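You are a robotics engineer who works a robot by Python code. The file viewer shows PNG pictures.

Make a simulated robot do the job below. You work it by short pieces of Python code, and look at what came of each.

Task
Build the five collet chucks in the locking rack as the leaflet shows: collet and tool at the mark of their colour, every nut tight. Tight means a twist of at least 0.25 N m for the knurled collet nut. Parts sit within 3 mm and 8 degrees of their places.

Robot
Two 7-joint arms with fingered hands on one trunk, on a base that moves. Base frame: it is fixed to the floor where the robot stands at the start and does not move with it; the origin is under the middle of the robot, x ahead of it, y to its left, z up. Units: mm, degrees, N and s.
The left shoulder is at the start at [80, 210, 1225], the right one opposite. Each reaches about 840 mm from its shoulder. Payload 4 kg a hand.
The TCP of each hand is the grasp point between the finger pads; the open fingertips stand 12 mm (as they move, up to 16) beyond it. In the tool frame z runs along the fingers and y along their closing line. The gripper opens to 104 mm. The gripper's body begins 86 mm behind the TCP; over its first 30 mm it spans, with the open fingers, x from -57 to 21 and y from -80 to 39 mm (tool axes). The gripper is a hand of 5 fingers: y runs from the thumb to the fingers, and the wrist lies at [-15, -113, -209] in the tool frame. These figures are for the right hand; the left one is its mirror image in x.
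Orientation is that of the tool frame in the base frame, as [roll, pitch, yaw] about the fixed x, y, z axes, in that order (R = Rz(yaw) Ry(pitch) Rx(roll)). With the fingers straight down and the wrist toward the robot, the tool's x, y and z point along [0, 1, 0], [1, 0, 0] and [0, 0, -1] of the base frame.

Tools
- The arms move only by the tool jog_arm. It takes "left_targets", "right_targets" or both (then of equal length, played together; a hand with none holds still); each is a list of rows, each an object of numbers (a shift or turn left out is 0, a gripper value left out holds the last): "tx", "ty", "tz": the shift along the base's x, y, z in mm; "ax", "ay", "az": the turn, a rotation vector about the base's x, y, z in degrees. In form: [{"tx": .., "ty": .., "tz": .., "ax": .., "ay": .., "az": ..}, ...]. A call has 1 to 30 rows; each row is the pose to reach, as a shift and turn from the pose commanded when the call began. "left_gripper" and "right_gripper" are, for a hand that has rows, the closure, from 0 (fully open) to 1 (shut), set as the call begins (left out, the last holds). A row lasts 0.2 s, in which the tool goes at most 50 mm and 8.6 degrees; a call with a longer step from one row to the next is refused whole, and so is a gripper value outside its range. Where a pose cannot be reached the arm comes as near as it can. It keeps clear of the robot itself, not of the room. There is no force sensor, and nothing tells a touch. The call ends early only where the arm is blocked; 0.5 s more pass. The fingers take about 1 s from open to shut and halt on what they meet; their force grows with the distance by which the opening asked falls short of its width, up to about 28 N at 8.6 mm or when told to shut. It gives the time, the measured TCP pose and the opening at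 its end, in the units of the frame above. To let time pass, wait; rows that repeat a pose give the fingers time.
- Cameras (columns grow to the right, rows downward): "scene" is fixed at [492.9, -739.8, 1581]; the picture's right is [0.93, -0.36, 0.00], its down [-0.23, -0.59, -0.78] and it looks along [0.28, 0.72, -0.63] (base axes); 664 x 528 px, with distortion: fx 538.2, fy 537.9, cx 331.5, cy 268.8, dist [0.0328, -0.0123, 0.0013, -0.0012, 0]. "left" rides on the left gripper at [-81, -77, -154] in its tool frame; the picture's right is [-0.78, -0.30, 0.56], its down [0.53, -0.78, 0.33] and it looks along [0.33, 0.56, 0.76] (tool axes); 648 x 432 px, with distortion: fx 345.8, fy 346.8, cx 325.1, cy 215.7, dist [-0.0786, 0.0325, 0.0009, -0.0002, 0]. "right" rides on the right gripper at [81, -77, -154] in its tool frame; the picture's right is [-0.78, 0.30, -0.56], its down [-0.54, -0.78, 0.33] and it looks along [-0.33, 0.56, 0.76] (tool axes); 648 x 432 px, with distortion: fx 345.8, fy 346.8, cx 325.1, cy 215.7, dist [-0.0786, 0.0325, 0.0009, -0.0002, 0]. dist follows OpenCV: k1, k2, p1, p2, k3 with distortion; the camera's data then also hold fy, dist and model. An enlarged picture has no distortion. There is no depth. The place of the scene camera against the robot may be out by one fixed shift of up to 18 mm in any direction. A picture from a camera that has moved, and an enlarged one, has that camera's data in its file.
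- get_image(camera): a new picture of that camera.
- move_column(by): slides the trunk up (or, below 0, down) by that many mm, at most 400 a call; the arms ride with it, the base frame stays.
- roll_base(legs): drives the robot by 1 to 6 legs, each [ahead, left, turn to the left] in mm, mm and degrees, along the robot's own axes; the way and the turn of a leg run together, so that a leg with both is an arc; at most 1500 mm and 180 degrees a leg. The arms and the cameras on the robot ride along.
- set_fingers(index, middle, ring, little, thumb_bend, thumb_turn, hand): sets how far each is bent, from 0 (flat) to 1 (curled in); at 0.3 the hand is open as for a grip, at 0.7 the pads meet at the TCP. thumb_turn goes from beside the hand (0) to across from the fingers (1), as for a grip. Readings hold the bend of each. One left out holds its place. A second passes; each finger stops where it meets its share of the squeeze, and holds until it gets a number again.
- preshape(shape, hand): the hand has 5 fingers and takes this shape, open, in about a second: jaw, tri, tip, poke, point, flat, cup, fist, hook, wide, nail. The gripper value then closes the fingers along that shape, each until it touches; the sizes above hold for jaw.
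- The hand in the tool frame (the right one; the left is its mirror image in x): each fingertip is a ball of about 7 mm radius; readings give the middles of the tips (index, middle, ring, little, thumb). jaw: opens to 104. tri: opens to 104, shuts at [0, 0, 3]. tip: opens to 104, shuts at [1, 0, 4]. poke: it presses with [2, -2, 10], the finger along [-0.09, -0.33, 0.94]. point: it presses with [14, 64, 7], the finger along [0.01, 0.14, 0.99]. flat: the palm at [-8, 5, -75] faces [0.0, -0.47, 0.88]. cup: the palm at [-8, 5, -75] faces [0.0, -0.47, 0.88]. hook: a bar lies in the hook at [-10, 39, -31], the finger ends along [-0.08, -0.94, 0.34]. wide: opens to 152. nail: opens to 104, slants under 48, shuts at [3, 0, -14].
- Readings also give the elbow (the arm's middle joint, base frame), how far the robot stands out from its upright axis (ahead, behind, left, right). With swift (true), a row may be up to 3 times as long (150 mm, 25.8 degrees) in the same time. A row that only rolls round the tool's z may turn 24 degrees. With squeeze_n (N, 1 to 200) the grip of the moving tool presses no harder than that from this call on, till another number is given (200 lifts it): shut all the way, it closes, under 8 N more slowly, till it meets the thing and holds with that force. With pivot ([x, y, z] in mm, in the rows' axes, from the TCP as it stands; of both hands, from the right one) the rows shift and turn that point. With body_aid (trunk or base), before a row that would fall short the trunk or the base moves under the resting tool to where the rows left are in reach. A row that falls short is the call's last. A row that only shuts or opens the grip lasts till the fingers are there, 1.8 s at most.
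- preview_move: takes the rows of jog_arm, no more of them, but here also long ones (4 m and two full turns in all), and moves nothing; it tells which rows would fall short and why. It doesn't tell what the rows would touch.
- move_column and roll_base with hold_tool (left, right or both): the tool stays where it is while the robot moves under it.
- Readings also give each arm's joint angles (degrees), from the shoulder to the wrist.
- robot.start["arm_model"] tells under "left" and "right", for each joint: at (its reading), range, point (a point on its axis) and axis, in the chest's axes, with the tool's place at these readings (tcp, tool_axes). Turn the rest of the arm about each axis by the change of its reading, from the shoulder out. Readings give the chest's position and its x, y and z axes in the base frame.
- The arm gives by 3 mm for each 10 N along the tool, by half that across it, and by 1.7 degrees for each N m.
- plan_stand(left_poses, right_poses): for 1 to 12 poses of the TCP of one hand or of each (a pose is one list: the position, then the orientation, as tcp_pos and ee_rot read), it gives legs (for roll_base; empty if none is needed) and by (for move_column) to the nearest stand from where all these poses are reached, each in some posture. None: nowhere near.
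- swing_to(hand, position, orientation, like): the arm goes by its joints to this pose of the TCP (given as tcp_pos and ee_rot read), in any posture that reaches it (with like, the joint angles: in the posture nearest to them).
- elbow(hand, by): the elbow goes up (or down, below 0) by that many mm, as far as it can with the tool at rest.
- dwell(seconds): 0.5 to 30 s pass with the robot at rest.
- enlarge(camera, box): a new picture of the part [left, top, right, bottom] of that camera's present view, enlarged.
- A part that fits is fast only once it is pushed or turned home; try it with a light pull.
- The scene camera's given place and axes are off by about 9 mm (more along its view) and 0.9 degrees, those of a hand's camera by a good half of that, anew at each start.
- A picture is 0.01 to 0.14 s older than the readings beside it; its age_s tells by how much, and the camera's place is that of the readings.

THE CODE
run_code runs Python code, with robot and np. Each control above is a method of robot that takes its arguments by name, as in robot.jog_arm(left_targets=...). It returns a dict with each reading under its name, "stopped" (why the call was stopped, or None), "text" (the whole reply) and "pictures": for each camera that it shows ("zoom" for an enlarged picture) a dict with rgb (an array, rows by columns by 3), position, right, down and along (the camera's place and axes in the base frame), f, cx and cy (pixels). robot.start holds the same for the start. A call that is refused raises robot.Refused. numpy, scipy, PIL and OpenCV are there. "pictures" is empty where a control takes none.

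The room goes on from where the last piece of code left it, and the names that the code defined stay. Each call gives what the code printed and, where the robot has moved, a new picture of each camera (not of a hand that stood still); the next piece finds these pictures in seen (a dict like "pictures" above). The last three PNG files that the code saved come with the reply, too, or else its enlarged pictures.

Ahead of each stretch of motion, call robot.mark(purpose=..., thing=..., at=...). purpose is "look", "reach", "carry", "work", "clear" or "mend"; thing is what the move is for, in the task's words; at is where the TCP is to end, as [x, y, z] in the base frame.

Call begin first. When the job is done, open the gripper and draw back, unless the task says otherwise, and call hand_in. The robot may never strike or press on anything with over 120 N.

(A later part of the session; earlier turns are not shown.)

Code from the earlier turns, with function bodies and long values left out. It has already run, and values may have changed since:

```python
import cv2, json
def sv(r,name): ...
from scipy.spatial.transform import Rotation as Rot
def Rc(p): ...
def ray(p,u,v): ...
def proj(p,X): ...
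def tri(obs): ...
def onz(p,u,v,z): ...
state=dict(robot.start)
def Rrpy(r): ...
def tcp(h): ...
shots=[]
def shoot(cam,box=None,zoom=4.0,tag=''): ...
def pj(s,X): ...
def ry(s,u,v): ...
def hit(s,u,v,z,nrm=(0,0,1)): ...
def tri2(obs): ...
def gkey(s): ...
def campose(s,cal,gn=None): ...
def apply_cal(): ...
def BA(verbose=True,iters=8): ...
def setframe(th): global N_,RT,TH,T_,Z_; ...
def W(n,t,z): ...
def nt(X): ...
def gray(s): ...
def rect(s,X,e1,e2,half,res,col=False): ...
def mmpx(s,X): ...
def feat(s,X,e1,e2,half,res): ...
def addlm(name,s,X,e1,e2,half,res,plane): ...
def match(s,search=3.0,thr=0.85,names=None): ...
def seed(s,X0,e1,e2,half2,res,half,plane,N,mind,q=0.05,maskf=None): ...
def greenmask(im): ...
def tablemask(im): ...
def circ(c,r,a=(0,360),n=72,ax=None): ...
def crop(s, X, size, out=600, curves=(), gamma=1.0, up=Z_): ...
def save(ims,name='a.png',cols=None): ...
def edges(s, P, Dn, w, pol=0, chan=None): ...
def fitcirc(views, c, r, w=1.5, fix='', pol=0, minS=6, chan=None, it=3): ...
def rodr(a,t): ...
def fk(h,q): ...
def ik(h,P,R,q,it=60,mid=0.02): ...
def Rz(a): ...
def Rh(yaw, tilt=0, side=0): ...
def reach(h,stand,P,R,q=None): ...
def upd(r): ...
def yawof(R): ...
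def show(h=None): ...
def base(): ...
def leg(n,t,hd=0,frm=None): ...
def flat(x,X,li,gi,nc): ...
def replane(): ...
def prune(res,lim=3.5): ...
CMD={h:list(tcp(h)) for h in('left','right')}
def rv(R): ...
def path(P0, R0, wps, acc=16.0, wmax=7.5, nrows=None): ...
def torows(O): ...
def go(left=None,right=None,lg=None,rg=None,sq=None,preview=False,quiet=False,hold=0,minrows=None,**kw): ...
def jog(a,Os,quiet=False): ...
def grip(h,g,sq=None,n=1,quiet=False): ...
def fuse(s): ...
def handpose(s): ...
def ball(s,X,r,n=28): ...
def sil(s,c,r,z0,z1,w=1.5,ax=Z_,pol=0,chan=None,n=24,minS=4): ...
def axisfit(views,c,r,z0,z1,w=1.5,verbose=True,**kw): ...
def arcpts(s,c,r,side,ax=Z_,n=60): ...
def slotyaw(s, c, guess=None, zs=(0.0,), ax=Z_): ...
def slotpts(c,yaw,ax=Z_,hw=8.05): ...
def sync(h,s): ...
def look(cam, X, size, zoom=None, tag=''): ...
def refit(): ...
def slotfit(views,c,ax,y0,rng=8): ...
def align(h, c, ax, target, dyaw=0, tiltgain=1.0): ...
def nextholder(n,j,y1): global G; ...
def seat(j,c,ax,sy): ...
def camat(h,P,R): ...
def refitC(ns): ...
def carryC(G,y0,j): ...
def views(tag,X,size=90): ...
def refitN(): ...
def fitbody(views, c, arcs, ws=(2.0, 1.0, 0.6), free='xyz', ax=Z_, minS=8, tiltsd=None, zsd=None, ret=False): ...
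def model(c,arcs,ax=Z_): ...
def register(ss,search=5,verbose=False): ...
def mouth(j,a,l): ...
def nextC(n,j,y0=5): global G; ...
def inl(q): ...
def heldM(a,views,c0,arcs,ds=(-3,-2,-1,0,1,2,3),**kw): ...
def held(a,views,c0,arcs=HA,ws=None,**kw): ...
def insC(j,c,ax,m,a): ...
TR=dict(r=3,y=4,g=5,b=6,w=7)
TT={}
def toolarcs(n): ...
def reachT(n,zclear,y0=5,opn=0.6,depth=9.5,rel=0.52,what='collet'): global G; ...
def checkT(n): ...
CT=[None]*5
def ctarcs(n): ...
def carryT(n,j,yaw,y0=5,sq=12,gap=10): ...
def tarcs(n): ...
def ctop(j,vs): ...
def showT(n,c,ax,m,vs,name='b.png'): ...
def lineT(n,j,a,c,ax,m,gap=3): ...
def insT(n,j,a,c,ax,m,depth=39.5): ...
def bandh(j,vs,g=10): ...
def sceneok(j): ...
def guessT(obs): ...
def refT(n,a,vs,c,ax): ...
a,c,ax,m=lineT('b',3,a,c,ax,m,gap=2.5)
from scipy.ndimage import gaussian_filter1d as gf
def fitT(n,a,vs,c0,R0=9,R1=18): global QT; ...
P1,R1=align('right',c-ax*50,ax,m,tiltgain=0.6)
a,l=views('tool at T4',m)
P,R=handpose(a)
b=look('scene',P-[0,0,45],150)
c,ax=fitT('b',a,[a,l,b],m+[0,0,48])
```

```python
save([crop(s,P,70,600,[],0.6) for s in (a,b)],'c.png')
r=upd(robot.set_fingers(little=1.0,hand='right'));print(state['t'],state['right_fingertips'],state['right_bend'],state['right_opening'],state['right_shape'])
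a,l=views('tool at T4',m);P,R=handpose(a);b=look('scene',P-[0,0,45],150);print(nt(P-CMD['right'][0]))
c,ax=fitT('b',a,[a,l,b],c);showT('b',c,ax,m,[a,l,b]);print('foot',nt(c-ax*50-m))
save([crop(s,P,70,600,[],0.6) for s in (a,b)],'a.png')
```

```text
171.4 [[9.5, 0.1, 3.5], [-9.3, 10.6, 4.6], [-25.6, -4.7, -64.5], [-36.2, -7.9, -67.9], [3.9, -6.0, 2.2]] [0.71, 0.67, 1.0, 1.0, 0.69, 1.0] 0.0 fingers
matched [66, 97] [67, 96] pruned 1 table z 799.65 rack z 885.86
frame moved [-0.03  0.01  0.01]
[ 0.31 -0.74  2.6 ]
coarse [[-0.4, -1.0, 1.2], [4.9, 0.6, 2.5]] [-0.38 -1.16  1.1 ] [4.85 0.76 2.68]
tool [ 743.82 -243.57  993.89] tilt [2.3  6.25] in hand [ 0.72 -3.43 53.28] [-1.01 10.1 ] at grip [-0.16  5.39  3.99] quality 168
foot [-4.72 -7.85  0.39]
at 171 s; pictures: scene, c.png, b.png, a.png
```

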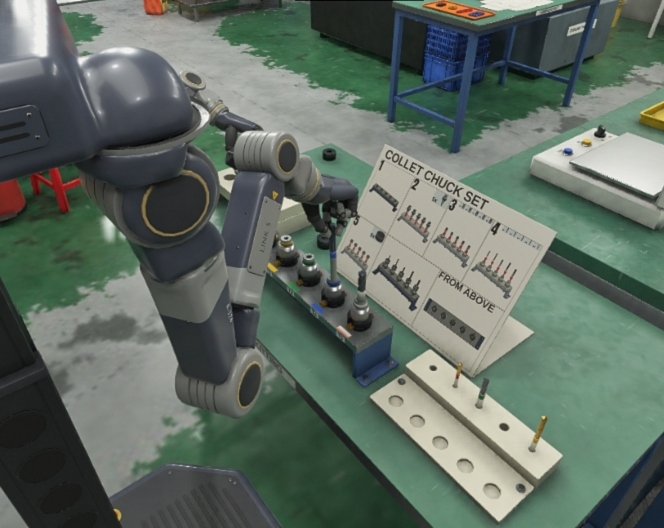

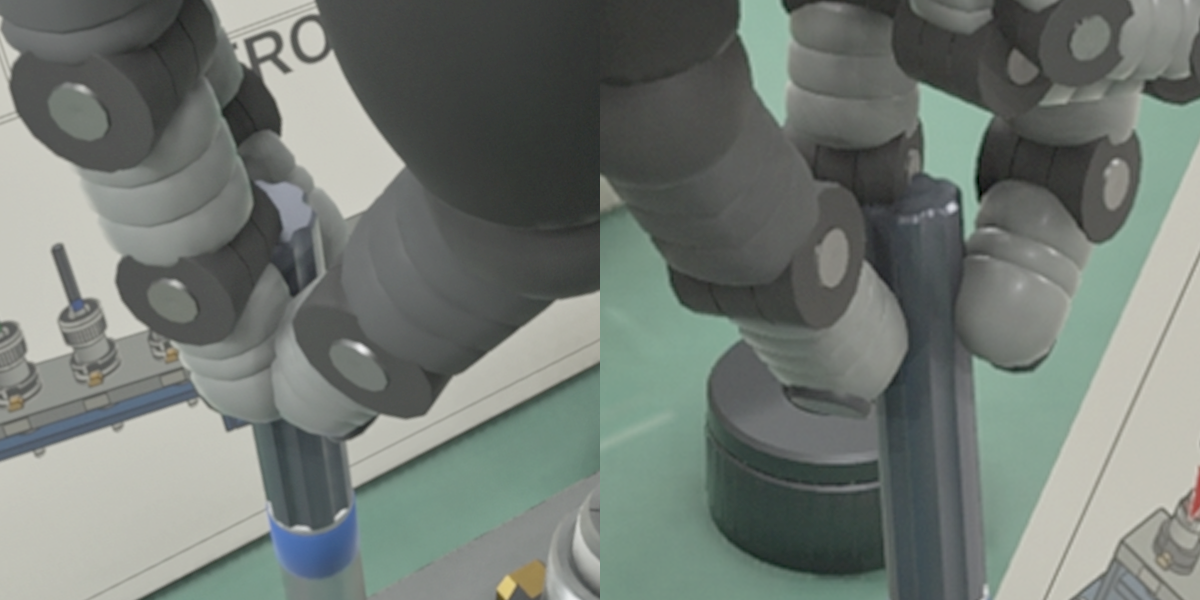

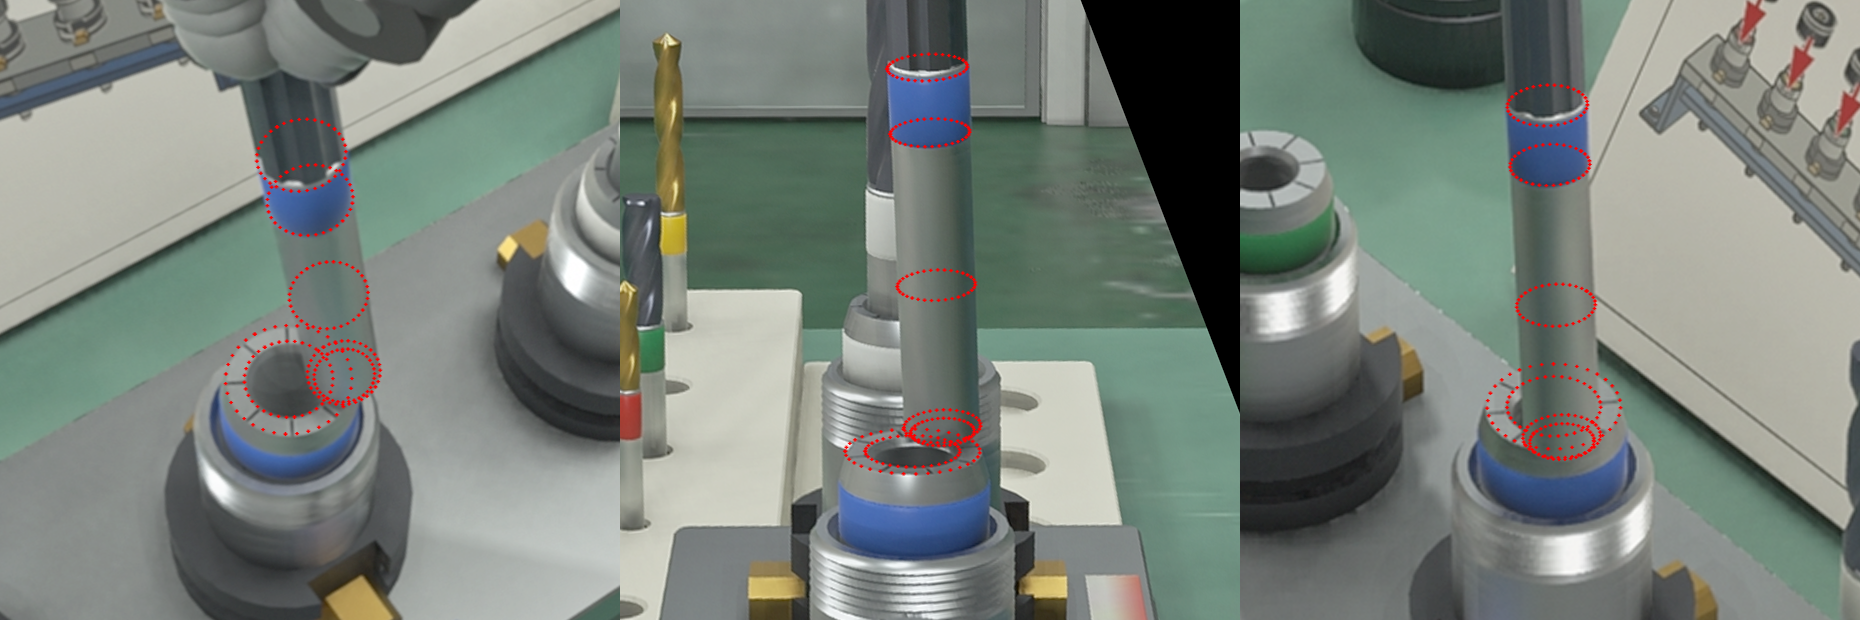

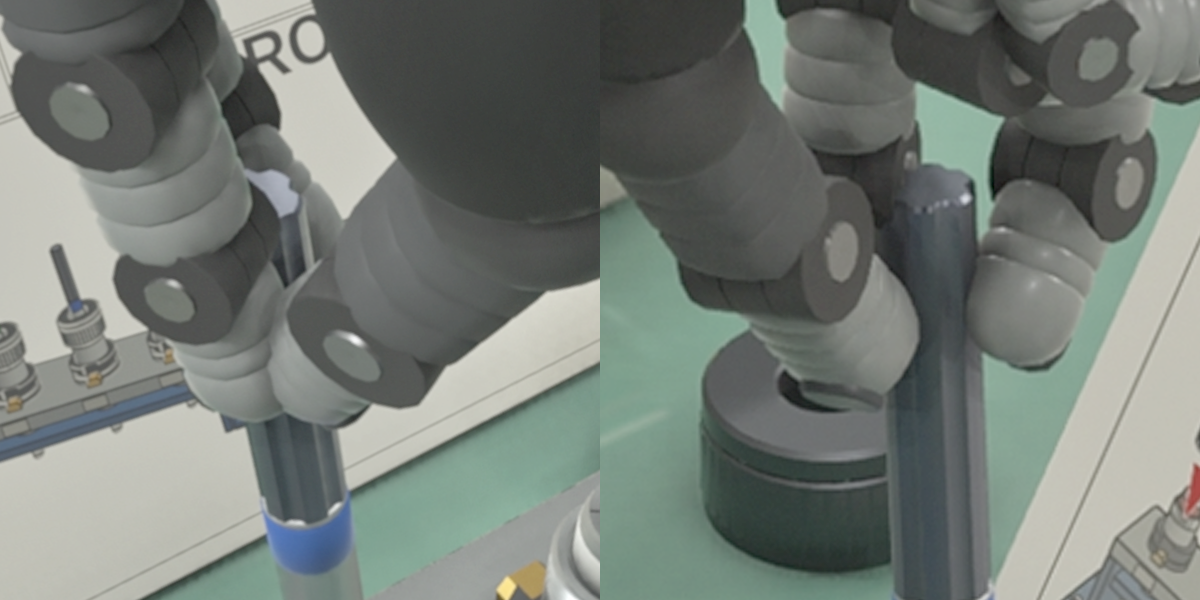

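```python
def alignA(P,R,c,ax,target,dyaw=0,tiltgain=1.0):
    D=Rz(dyaw)@Rot.from_rotvec(np.cross(ax,Z_)*tiltgain).as_matrix();return target+D@(P-c),D@R
P1,R1=alignA(P,R,c-ax*50,ax,m+[0,0,2.5])
go(None,[(P+[0,0,2.0],R,5,1),(P1,R1,8)],wmax=5)
print(state['right_fingertips'],state['right_bend'])
a,l=views('tool at T4',m);P,R=handpose(a);b=look('scene',P-[0,0,45],150);print(nt(P-CMD['right'][0]))
c,ax=fitT('b',a,[a,l,b],m+[0,0,52.5]);showT('b',c,ax,m,[a,l,b]);print('foot',nt(c-ax*50-m))
save([crop(s,P,70,600,[],0.6) for s in (a,b)],'a.png')
```

```text
right rows 9 t 173.5 ntz [ 740.46 -243.43 1049.1 ] ypr [ 15.49 -10.3   -1.32] err [-0.23 -0.92 -0.28] [-0.23 -0.23  0.05] open 0.0 q [1.3, 3.7, -26.1, 129.2, -6.8, -85.8, 7.2]
[[9.4, -0.1, 4.1], [-8.3, 11.5, 5.3], [-25.6, -4.7, -64.5], [-35.7, -9.0, -66.8], [3.4, -5.6, 1.0]] [0.7, 0.65, 1.0, 1.0, 0.69, 1.0]
matched [65, 97] [65, 96] pruned 2 table z 799.62 rack z 885.83
frame moved [-0.04 -0.   -0.03]
[ 0.06 -0.24  0.27]
coarse [[0.8, 2.9, -2.5], [1.2, 6.0, -5.1]] [ 0.74  2.86 -2.54] [ 1.32  5.81 -5.28]
tool [ 743.68 -240.62  995.42] tilt [ 4.04 -0.7 ] in hand [ 2.6  -6.31 53.93] [-3.12 13.82] at grip [-0.19  6.05  4.28] quality 163
foot [-6.38  1.16  1.72]
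at 173 s; pictures: scene, right, b.png, a.png
```

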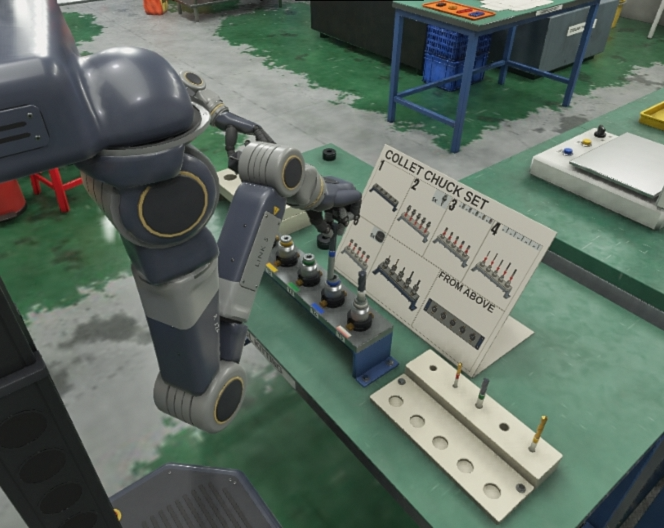

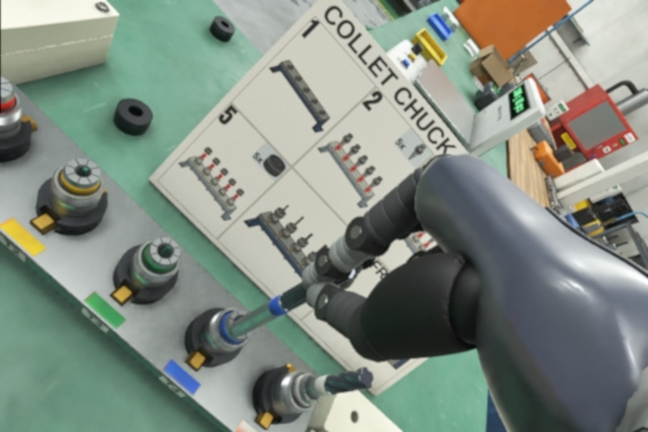

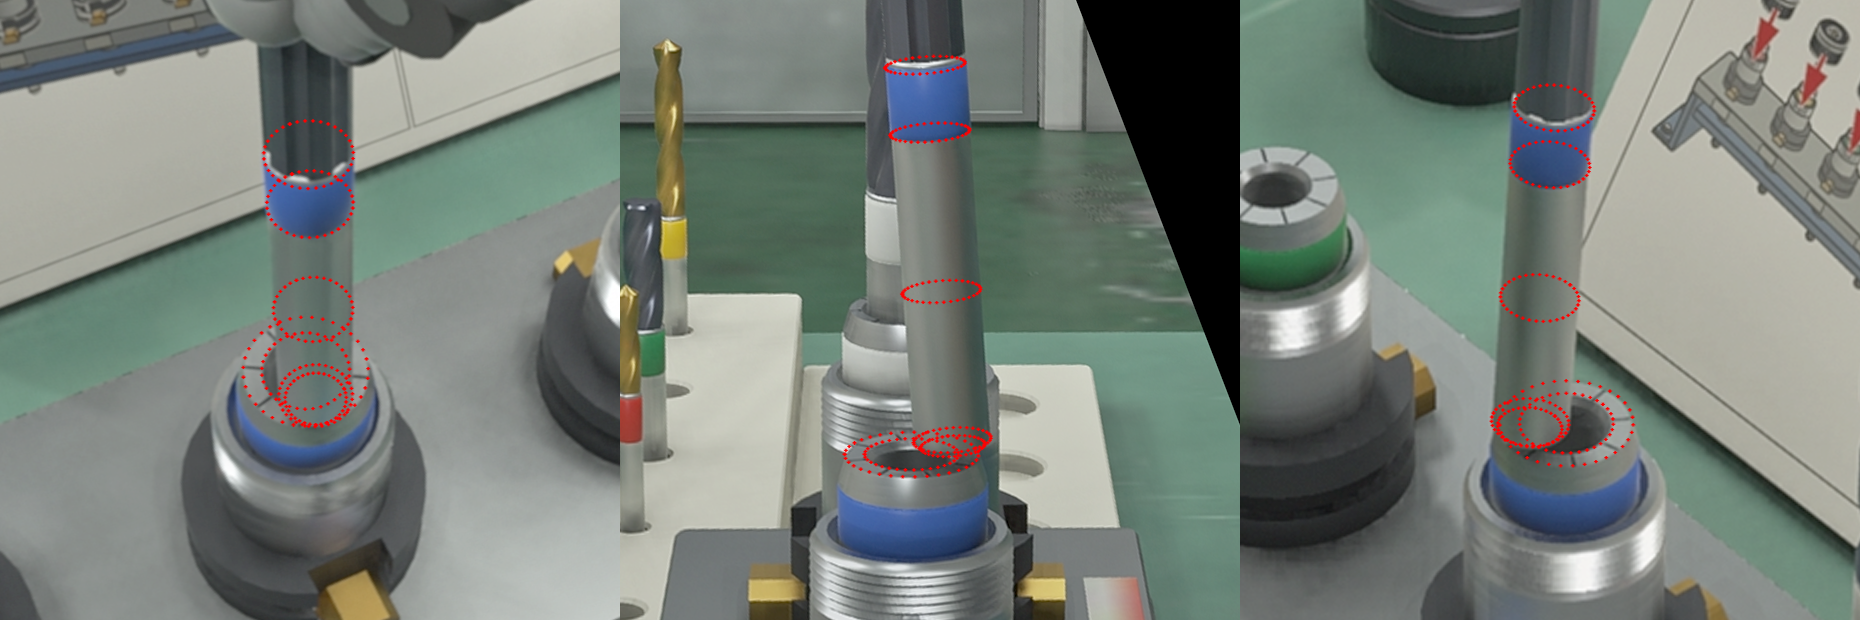

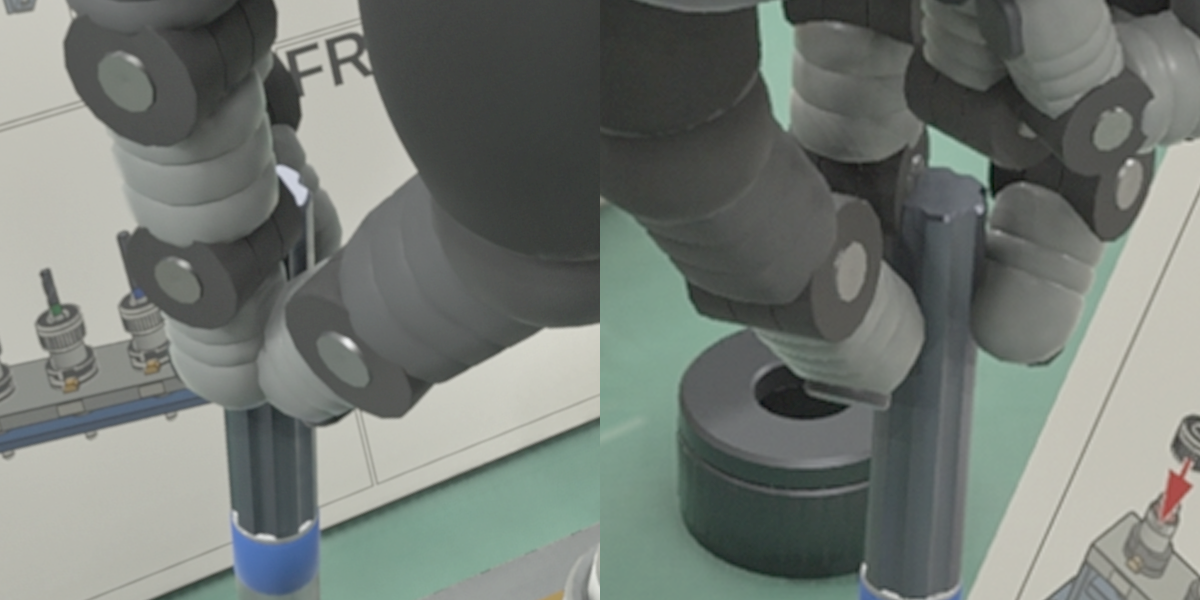

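```python
sync('right',a);f=c-ax*50-m;d=-f*[1,1,0]+0.6*N_
O=np.zeros((3,6));O[:,:3]=[d,d-[0,0,1.2],d-[0,0,f[2]+2.2]]
jog(dict(right_targets=torows(O)),dict(right=O))
print(state['right_fingertips'],state['right_bend'])
a,l=views('tool at T4',m);P,R=handpose(a);b=look('scene',P-[0,0,45],150);print(nt(P-CMD['right'][0]))
c,ax=fitT('b',a,[a,l,b],m+[0,0,49]);showT('b',c,ax,m,[a,l,b]);print('foot',nt(c-ax*50-m))
```

```text
sync right [ 0.06 -0.24  0.27] [-0.33 -0.21  0.  ]
right rows 3 t 174.3 ntz [ 748.15 -244.59 1046.  ] ypr [ 15.28 -10.2   -1.32] err [ 0.43 -0.68  0.26] [ 0.07  0.08 -0.15] open 0.0 q [1.8, 4.1, -25.6, 127.7, -6.0, -84.6, 6.6]
[[9.4, -0.1, 4.1], [-8.3, 11.5, 5.3], [-25.6, -4.7, -64.5], [-35.7, -9.0, -66.8], [3.4, -5.6, 1.0]] [0.7, 0.65, 1.0, 1.0, 0.69, 1.0]
matched [61, 97] [62, 96] pruned 2 table z 799.59 rack z 885.80
frame moved [-0.05 -0.01 -0.03]
[-0.13 -0.37 -0.17]
coarse [[-0.4, -3.4, 3.3], [-0.2, -0.3, 0.3]] [-0.48 -3.41  3.34] [-0.13 -0.33  0.27]
tool [ 750.17 -241.9   991.36] tilt [ 4.49 -0.5 ] in hand [ 2.92 -6.51 53.85] [-3.03 14.23] at grip [0.21 6.2  4.32] quality 155
foot [-0.29 -0.29 -2.32]
at 174 s; pictures: scene, right, b.png
```

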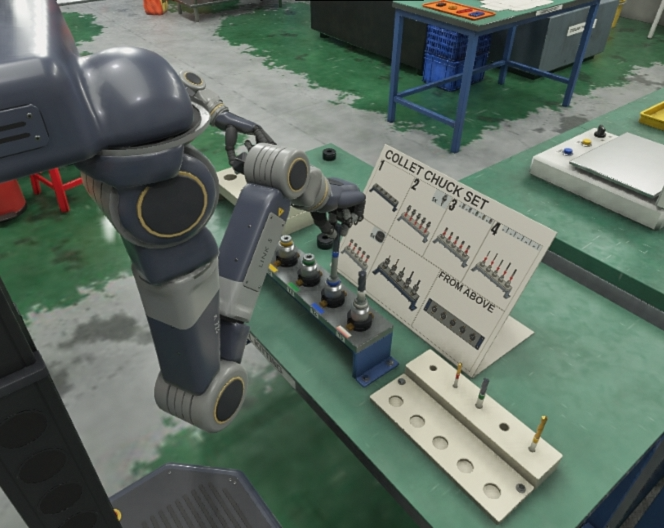

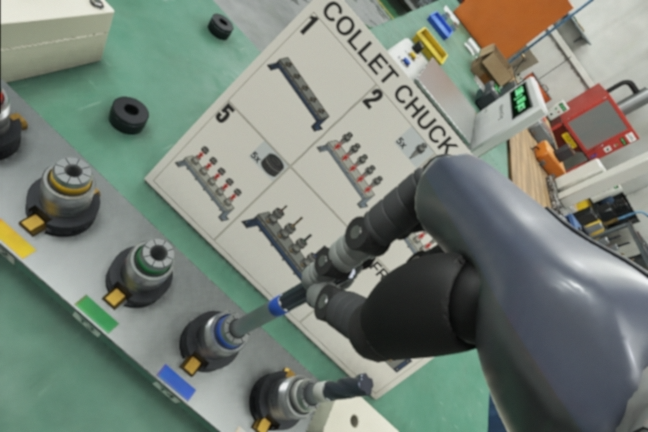

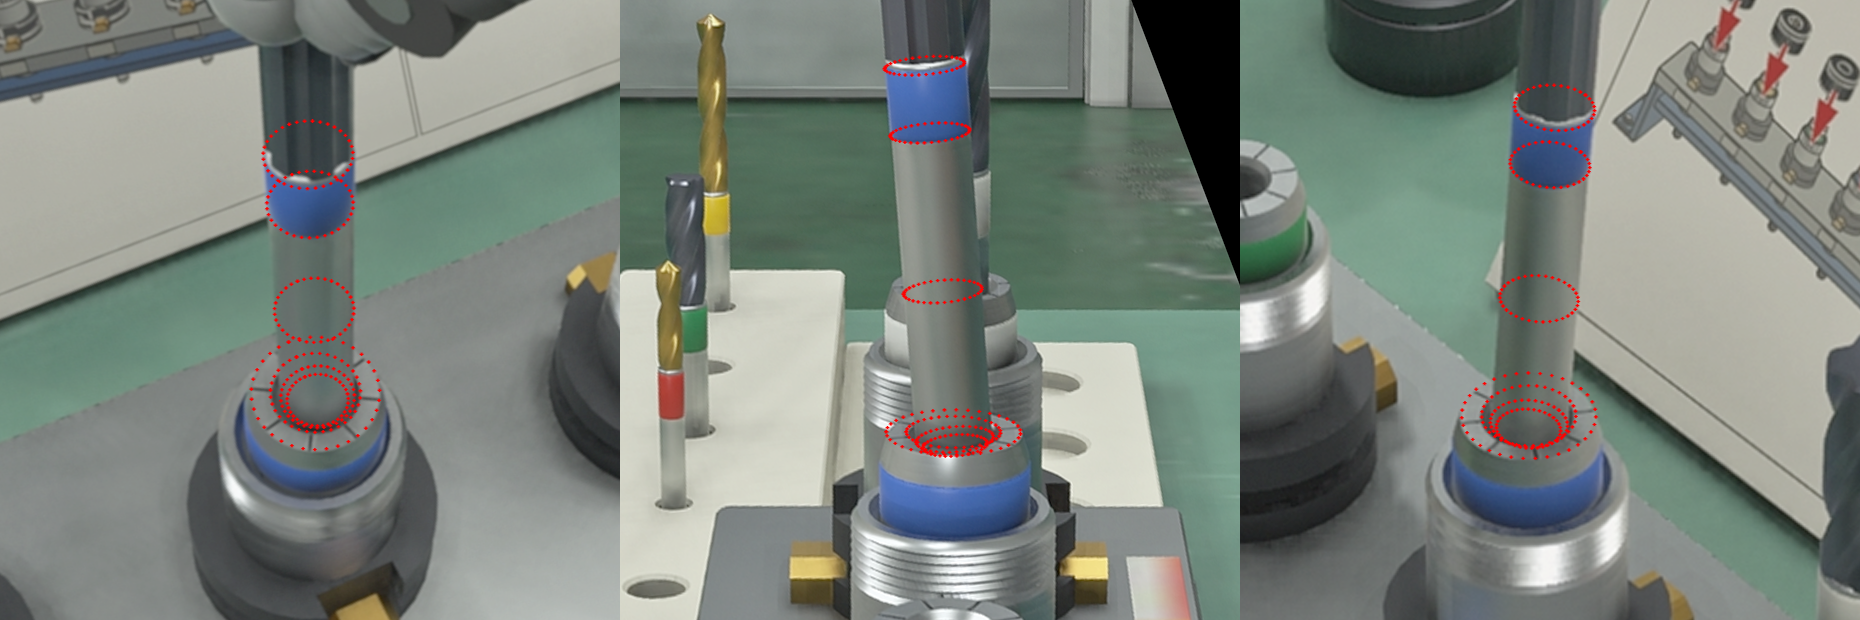

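```python
robot.mark(purpose='carry',thing='blue reamer to T4',at=(CT[3]+[0,0,64]).tolist())
sync('right',a);P1,R1=align('right',c-ax*50,ax,m)
go(None,[(P1-[0,0,3.5],R1,6,1),(P1-[0,0,10],R1,5,2),(P1-[0,0,39.3],R1,9)],wmax=5)
def checkin(n,j,m,depth=39.5):
    a,l=views('tool in T%d'%(j+1),m);b=look('scene',m+[0,0,25],90);vs=[a,l]+([b] if j>=3 else []);P,R=handpose(a);print('hand vs cmd',nt(P-CMD['right'][0]))
    r=TR[n];arcs=[(r,(-8,9),'L',0),(r,(-8,9),'R',0),(r,0,(-60,60),0),(r,10.4,(-50,50),0)]
    os_=[fitbody(vs,m+[0,0,50-depth+d],arcs,free='xyz',minS=5,ws=(1,0.6,0.5)) for d in np.arange(-2,12,1.)];c,ax,q=max(os_,key=lambda o:inl(o[2]));print('band above collet',nt(c-m),round(inl(q)/len(vs)))
    save([crop(s,m+[0,0,25],110,500,model(c,[(r,0),(r,10.4)]),0.7) for s in (a,l,b)],'c.png');return (c-m)[2]
checkin('b',3,m);print(state['right_fingertips'])
```

```text
sync right [-0.13 -0.37 -0.17] [ 0.    0.08 -0.03]
right rows 12 t 177.1 ntz [ 740.35 -243.81 1008.7 ] ypr [ 15.63 -14.08  -2.78] err [ 0.62 -0.73  0.31] [ 0.24  0.37 -0.08] open 0.0 q [1.3, -9.2, -25.0, 126.1, -11.5, -66.9, 4.6]
matched [60, 97] [60, 95] pruned 2 table z 799.47 rack z 885.68
frame moved [-0.09  0.   -0.13]
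hand vs cmd [ 0.04  0.19 -0.96]
band above collet [-0.4   0.04  9.72] 113
[[9.4, -0.1, 4.1], [-8.3, 11.5, 5.3], [-25.6, -4.7, -64.5], [-35.7, -9.0, -66.8], [3.4, -5.6, 1.0]]
at 177 s; pictures: scene, right, c.png
```

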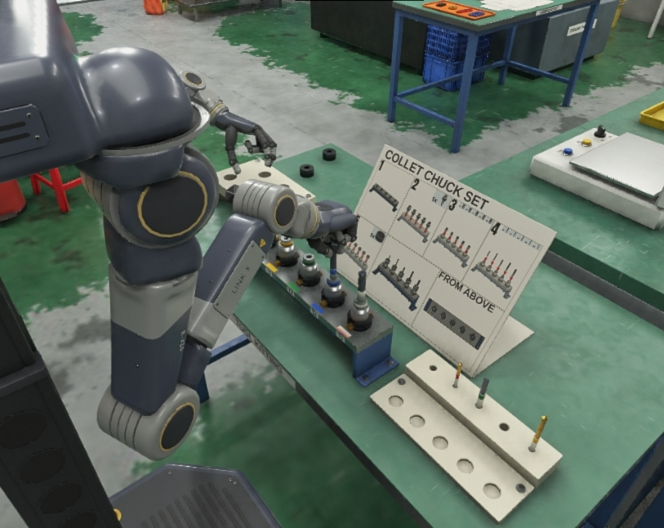

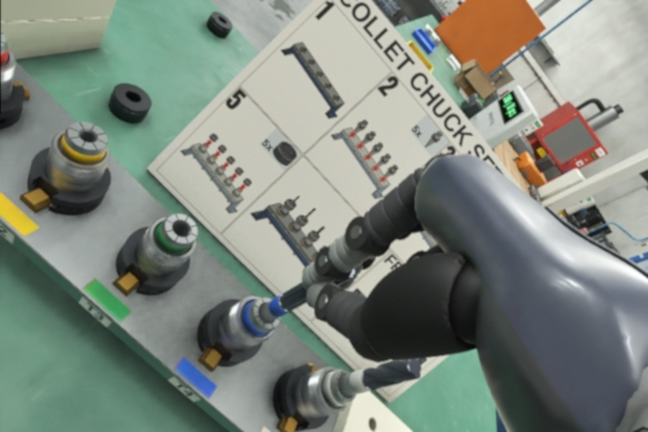

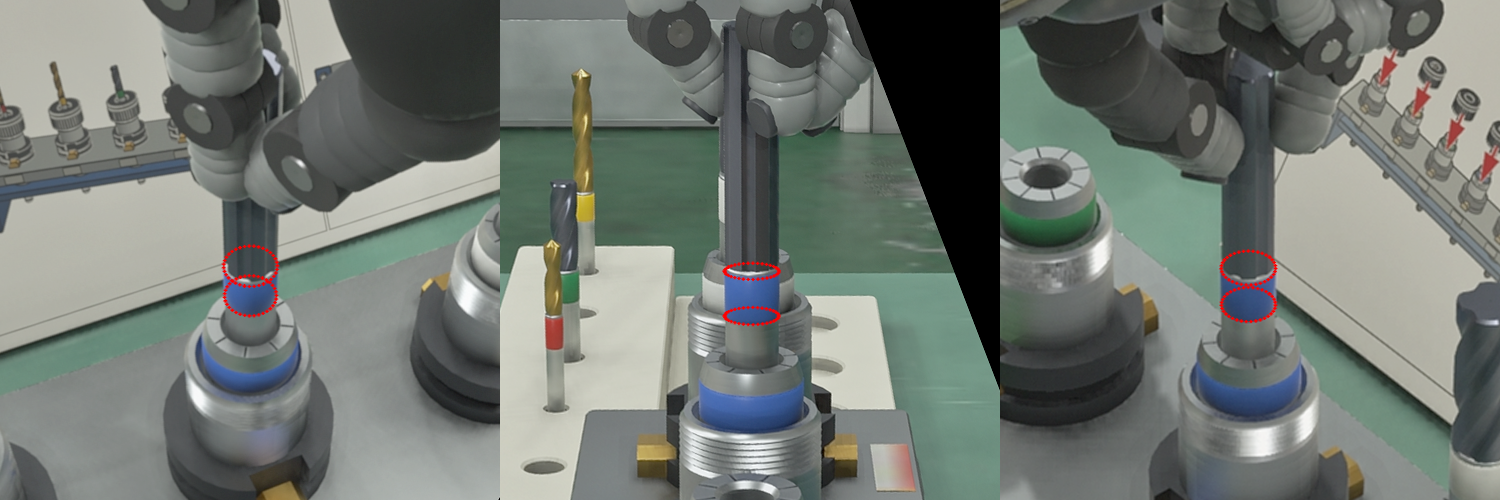

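```python
P,R=CMD['right']
robot.mark(purpose='clear',thing='blue reamer',at=(P+[0,0,45]).tolist())
grip('right',0.55)
G=TT['g']-[0,0,7]
robot.mark(purpose='reach',thing='green end mill',at=G.tolist())
print(state['right_shape'])
go(None,[(P+[0,0,30],R,20,10),(np.r_[P[:2],1065],Rh(14,-6),35,25),(W(790,-400,1050),Rh(8),45,60),(np.r_[G[:2],985],Rh(5),45,30),(G+[0,0,45],Rh(5),30)])
upd(robot.preshape(shape='tip',hand='right'));print(state['right_fingertips'])
a=checkT('g')
sL3=shoot('left',[400,0,648,230],5,'check');fuse(sL3);register([sL3]);b=look('scene',(CT[3]+CT[4])/2+[0,0,25],150)
save([crop(s,CT[3]+[0,0,25],130,600,[],0.7) for s in (sL3,b)],'c.png')
```

```text
right rows 1 t 178.8 ntz [ 740.35 -243.81 1009.  ] ypr [ 15.63 -14.08  -2.78] err [ 0.62 -0.73  0.61] [ 0.24  0.37 -0.08] open 47.8 q [1.3, -9.1, -25.0, 126.2, -11.5, -66.9, 4.6]
  tips [[9.5, 29.9, 3.8], [-9.0, 30.4, 3.9], [-25.2, -5.2, -54.9], [-37.5, -7.9, -62.4], [-0.3, -31.2, 2.9]] [0.52, 0.52, 0.95, 0.96, 0.52, 1.0]
tri
right rows 15 t 182.9 ntz [ 810.66 -552.89  939.7 ] ypr [4.65 0.2  0.2 ] err [-1.17  0.04  0.97] [ 0.18  0.22 -0.35] open 47.4 q [36.4, 18.3, -2.1, 91.5, 23.3, -80.3, -37.0]
[[2.6, 57.8, 2.7], [-9.6, -4.7, -44.6], [-25.3, -7.1, -55.9], [-37.5, -7.9, -62.4], [-0.2, -59.1, 1.5]]
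matched [39] [41] pruned 0 table z 799.51 rack z 885.72
frame moved [-0.03 -0.02  0.05]
tool axis in hand [-0.96  0.15 -0.  ] top -37.71091505060417 [[2.6, 57.8, 2.7], [-9.6, -4.7, -44.6], [-0.2, -59.1, 1.5]]
sync right [-0.31  0.91 -0.22] [ 0.08  0.19 -0.21]
matched [96] [95] pruned 0 table z 799.55 rack z 885.76
frame moved [-0.01 -0.01  0.03]
at 184 s; pictures: scene, right, a.png, c.png
```

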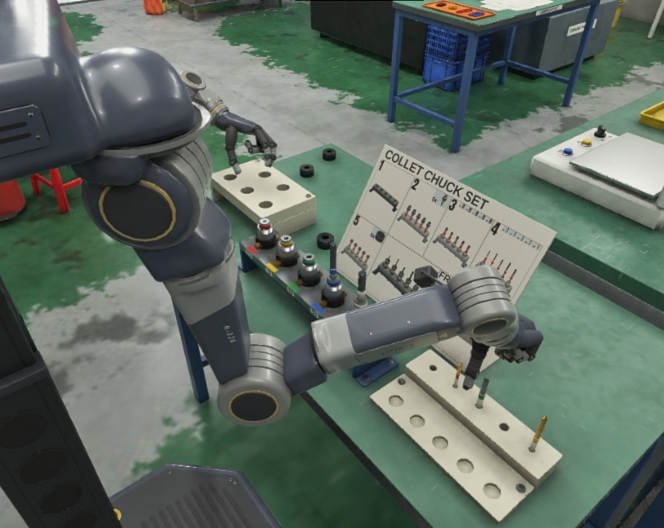

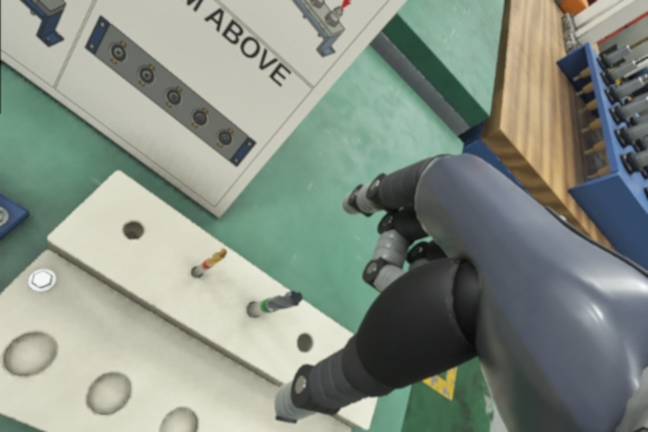

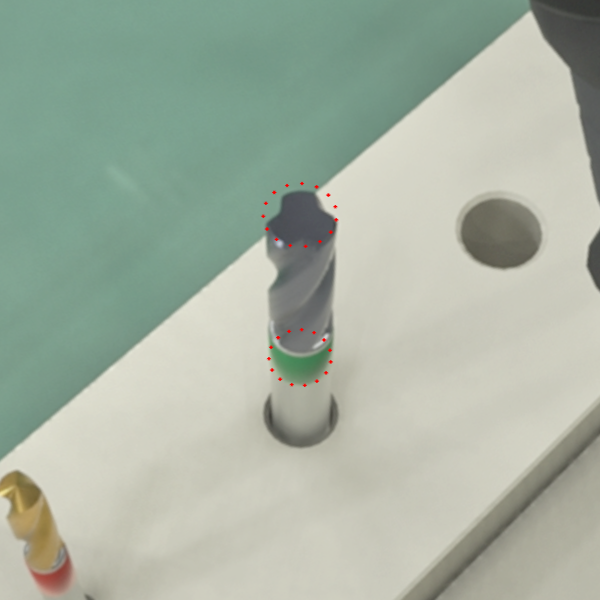

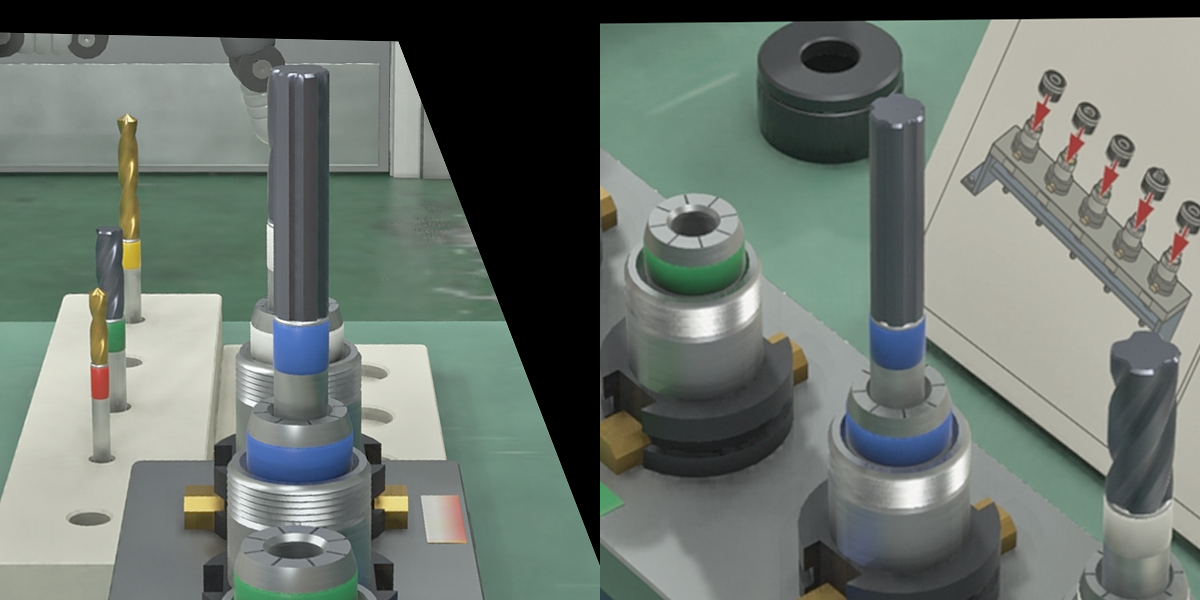

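```python
R=Rh(5);G=TT['g']-[0,0,7]-R@[0.7,0,0]
go(None,[(G,R,18)],rg=0.72)
a=checkT('g');P,R=handpose(a);b=look('scene',P-[0,0,10],90)
save([crop(s,P-[0,0,5],70,600,[ball(s,P+R@a['tips'][i],7) for i in(0,4)]+[circ(TT['g'],5,n=16)],0.7) for s in (a,b)],'a.png')
```

```text
right rows 3 t 184.9 ntz [ 811.22 -553.79  894.2 ] ypr [ 4.75  0.   -0.2 ] err [-0.58 -0.11  0.37] [-0.2  -0.02 -0.25] open 35.8 q [36.4, 15.5, -1.8, 85.9, 24.1, -72.5, -40.8]
matched [27] [27] pruned 0 table z 799.54 rack z 885.75
frame moved [-0.02  0.01 -0.02]
tool axis in hand [ 0.73  0.28 -0.  ] top 6.674517334602456 [[0.0, 22.3, 4.1], [-9.3, -4.1, -46.7], [0.2, -25.9, 2.7]]
sync right [-0.3  -0.03  0.31] [-0.13 -0.01 -0.19]
at 185 s; pictures: scene, right, a.png
```

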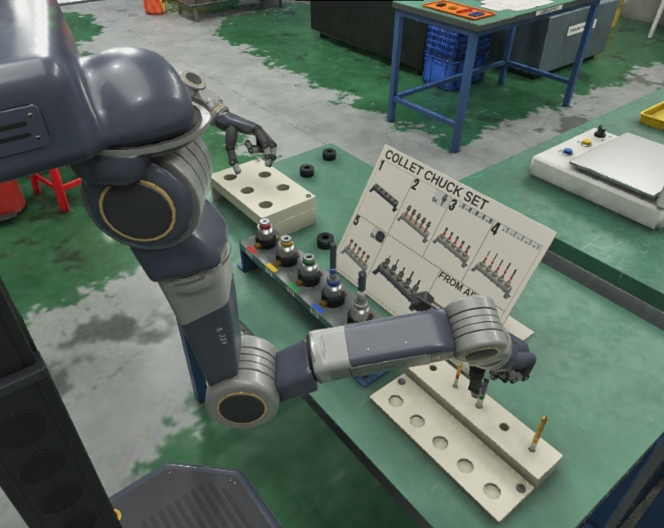

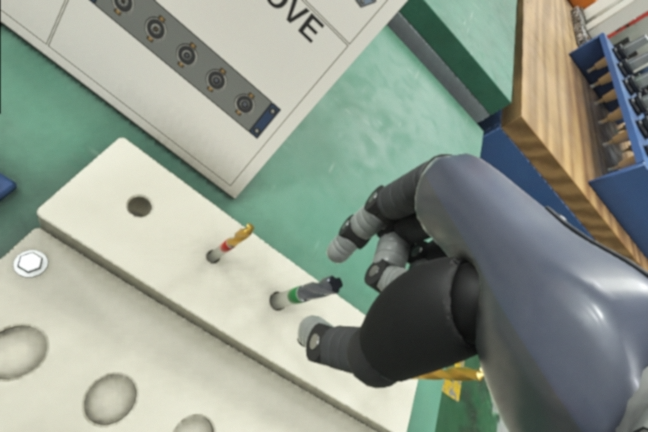

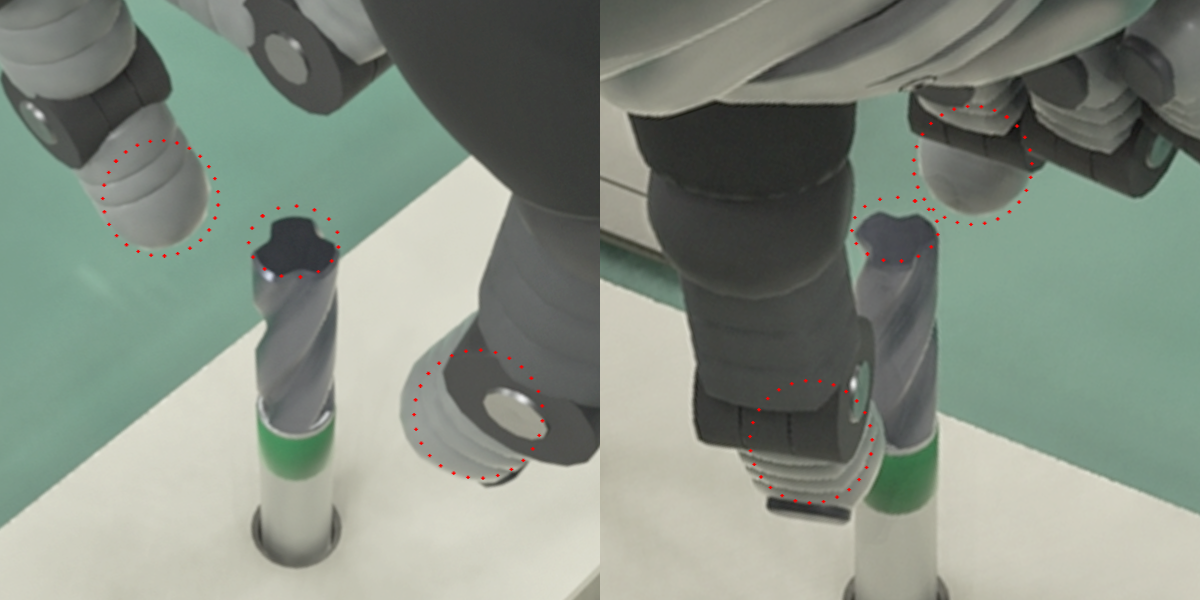

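```python
a,l,b,c0=carryT('g',2,22,sq=7);print(state['right_fingertips'])
vs=[a,l];c,ax=fitT('g',a,vs,c0);m=ctop(2,vs);showT('g',c,ax,m,[a,l,b]);print('foot',nt(c-ax*50-m))
P,R=handpose(a);save([crop(a,P,70,600,[],0.6)],'a.png')
```

```text
right rows 1 t 186.9 ntz [ 811.38 -553.94  894.4 ] ypr [ 4.75  0.   -0.3 ] err [-0.11 -0.23  0.27] [-0.17 -0.01 -0.06] open 6.6 q [36.4, 15.5, -1.8, 86.0, 24.1, -72.5, -40.8]
  tips [[0.7, 8.6, 4.2], [-8.8, -4.3, -50.4], [-25.1, -7.0, -59.0], [-36.2, -8.3, -64.8], [-0.1, -11.2, 3.2]] [0.68, 0.95, 0.97, 0.99, 0.67, 1.0]
right rows 16 t 191.4 ntz [ 748.68 -165.8  1043.3 ] ypr [22.05 -0.2  -0.2 ] err [ 1.3  -1.98  1.08] [-0.11 -0.26  0.05] open 6.6 q [-7.8, 21.3, -29.8, 115.1, 0.1, -97.6, 17.0]
matched [47, 95] [47, 94] pruned 0 table z 799.54 rack z 885.75
frame moved [-0.01  0.   -0.  ]
[[1.7, 8.3, 3.9], [-8.8, -2.5, -58.8], [-24.7, -4.0, -66.4], [-37.0, -5.7, -71.2], [1.0, -11.2, 1.8]]
coarse [[0.3, 2.3], [1.9, 4.5]] [0.3  2.25] [1.95 4.5 ]
tool [ 745.45 -164.58 1004.5 ] tilt [3.19 1.17] in hand [ 1.43 -2.33 38.13] [-0.14  3.62] at grip [ 1.34 -0.11  3.06] quality 164
collet top [-0.01  0.06  0.  ] {(102, 0): (59, 0.01, 0.05), (102, 1): (60, 0.06, 0.05), (102, 2): (60, -0.14, 0.05), (103, 0): (52, 0.01, 0.05), (103, 1): (60, 0.1, 0.05), (103, 2): (60, -0.05, 0.05)}
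foot [-4.71 -1.85 10.96]
at 191 s; pictures: scene, right, b.png, a.png
```

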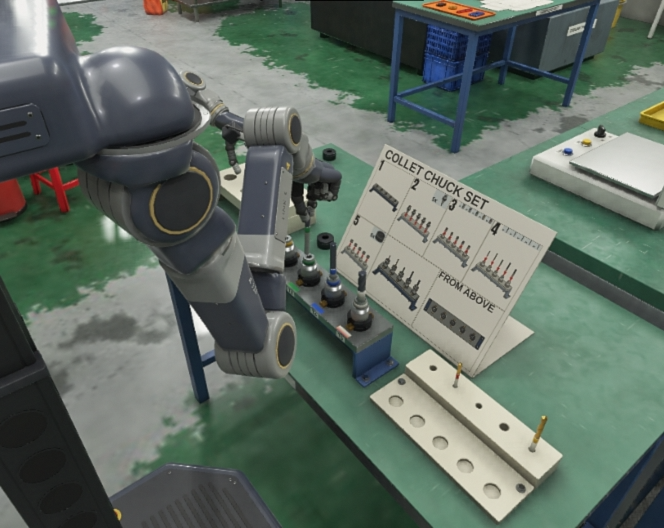

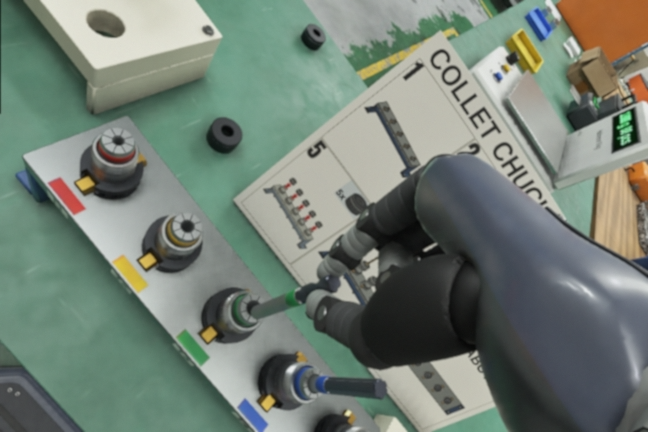

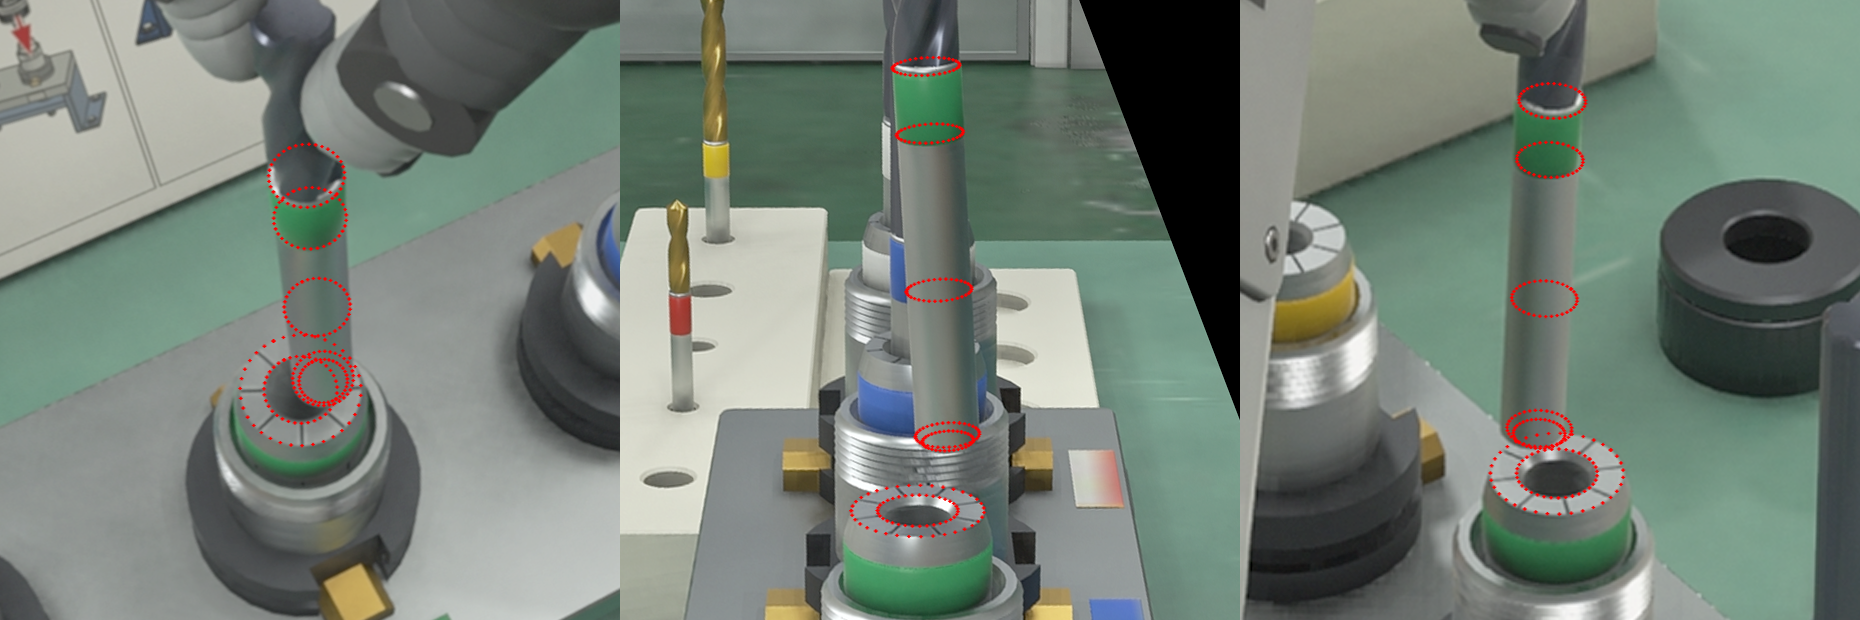

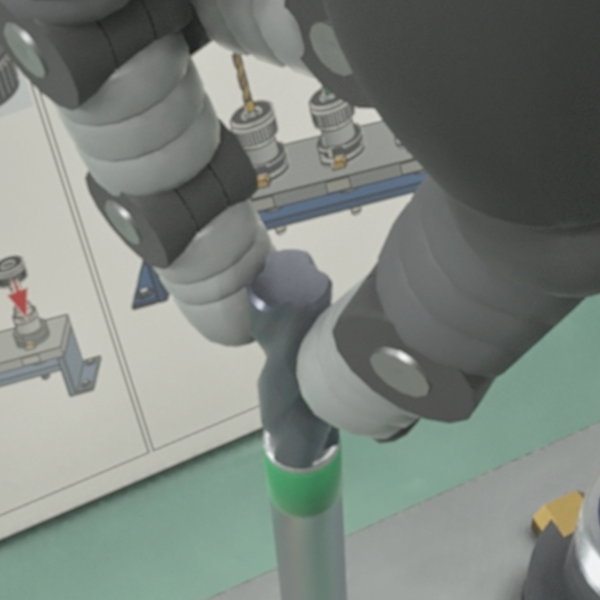

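```python
def lineT(n,j,a,c,ax,m,gap=2.5):
    sync('right',a);P1,R1=align('right',c-ax*50,ax,m+[0,0,gap])
    go(None,[(P1,R1,6)],minrows=3)
    a,l=views('tool lined T%d'%(j+1),m);b=look('scene',m+[0,0,25],90);vs=[a,l]+([b] if j>=2 else [])
    P,R=handpose(a);print('hand vs cmd',nt(P-CMD['right'][0]),state['right_fingertips'])
    c,ax=fitT(n,a,vs,m+[0,0,50+gap]);m=ctop(j,vs);showT(n,c,ax,m,[a,l,b]);print('foot',nt(c-ax*50-m));return a,c,ax,m
def insT(n,j,a,c,ax,m,depth=39.3):
    sync('right',a);P1,R1=align('right',c-ax*50,ax,m)
    go(None,[(P1+[0,0,1.2],R1,3,0.5),(P1-[0,0,4],R1,3.5,1),(P1-[0,0,depth],R1,9)])
    return checkin(n,j,m)
def lined(c,ax,m): return QT>110 and np.hypot(*(c-ax*50-m)[:2])<1.3 and np.degrees(np.arccos(ax[2]))<2
a,c,ax,m=lineT('g',2,a,c,ax,m)
if lined(c,ax,m): h_=insT('g',2,a,c,ax,m)
```

```text
sync right [ 0.63 -1.25  0.42] [ 0.06 -0.21  0.12]
right rows 4 t 192.4 ntz [ 748.65 -165.9  1034.2 ] ypr [22.15 -3.6  -0.  ] err [ 0.85 -0.87 -0.14] [0.12 0.07 0.03] open 6.6 q [-6.7, 16.4, -30.5, 116.5, -2.6, -91.4, 15.9]
matched [46, 96] [45, 95] pruned 0 table z 799.56 rack z 885.76
frame moved [-0.02 -0.01  0.02]
hand vs cmd [ 0.51 -0.31 -0.76] [[1.2, 8.2, 4.6], [-8.8, -2.5, -58.8], [-24.7, -4.0, -66.4], [-37.0, -5.7, -71.2], [1.9, -11.9, 2.7]]
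coarse [[-1.2, -1.5, 0.6], [-4.4, -5.0, 2.4]] [-1.26 -1.4   0.69] [-4.38 -4.91  2.44]
tool [ 749.13 -162.83  995.12] tilt [-3.32 -1.79] in hand [ 1.94 -0.68 38.5 ] [-0.31 -0.19] at grip [ 1.75 -0.8   3.04] quality 144
collet top [-0.05  0.06  0.  ] {(105, 0): (60, 0.05, 0.04), (105, 1): (60, 0.1, 0.05), (105, 2): (60, -0.1, 0.05), (106, 0): (59, 0.0, 0.05), (106, 1): (60, 0.1, 0.08), (106, 2): (57, -0.05, 0.05), (107, 0): (53, 0.05, 0.05), (107, 1): (60, 0.05, 0.05), (107, 2): (60, 0.0, 0.0)}
foot [4.71 2.5  1.58]
at 192 s; pictures: scene, right, b.png
```

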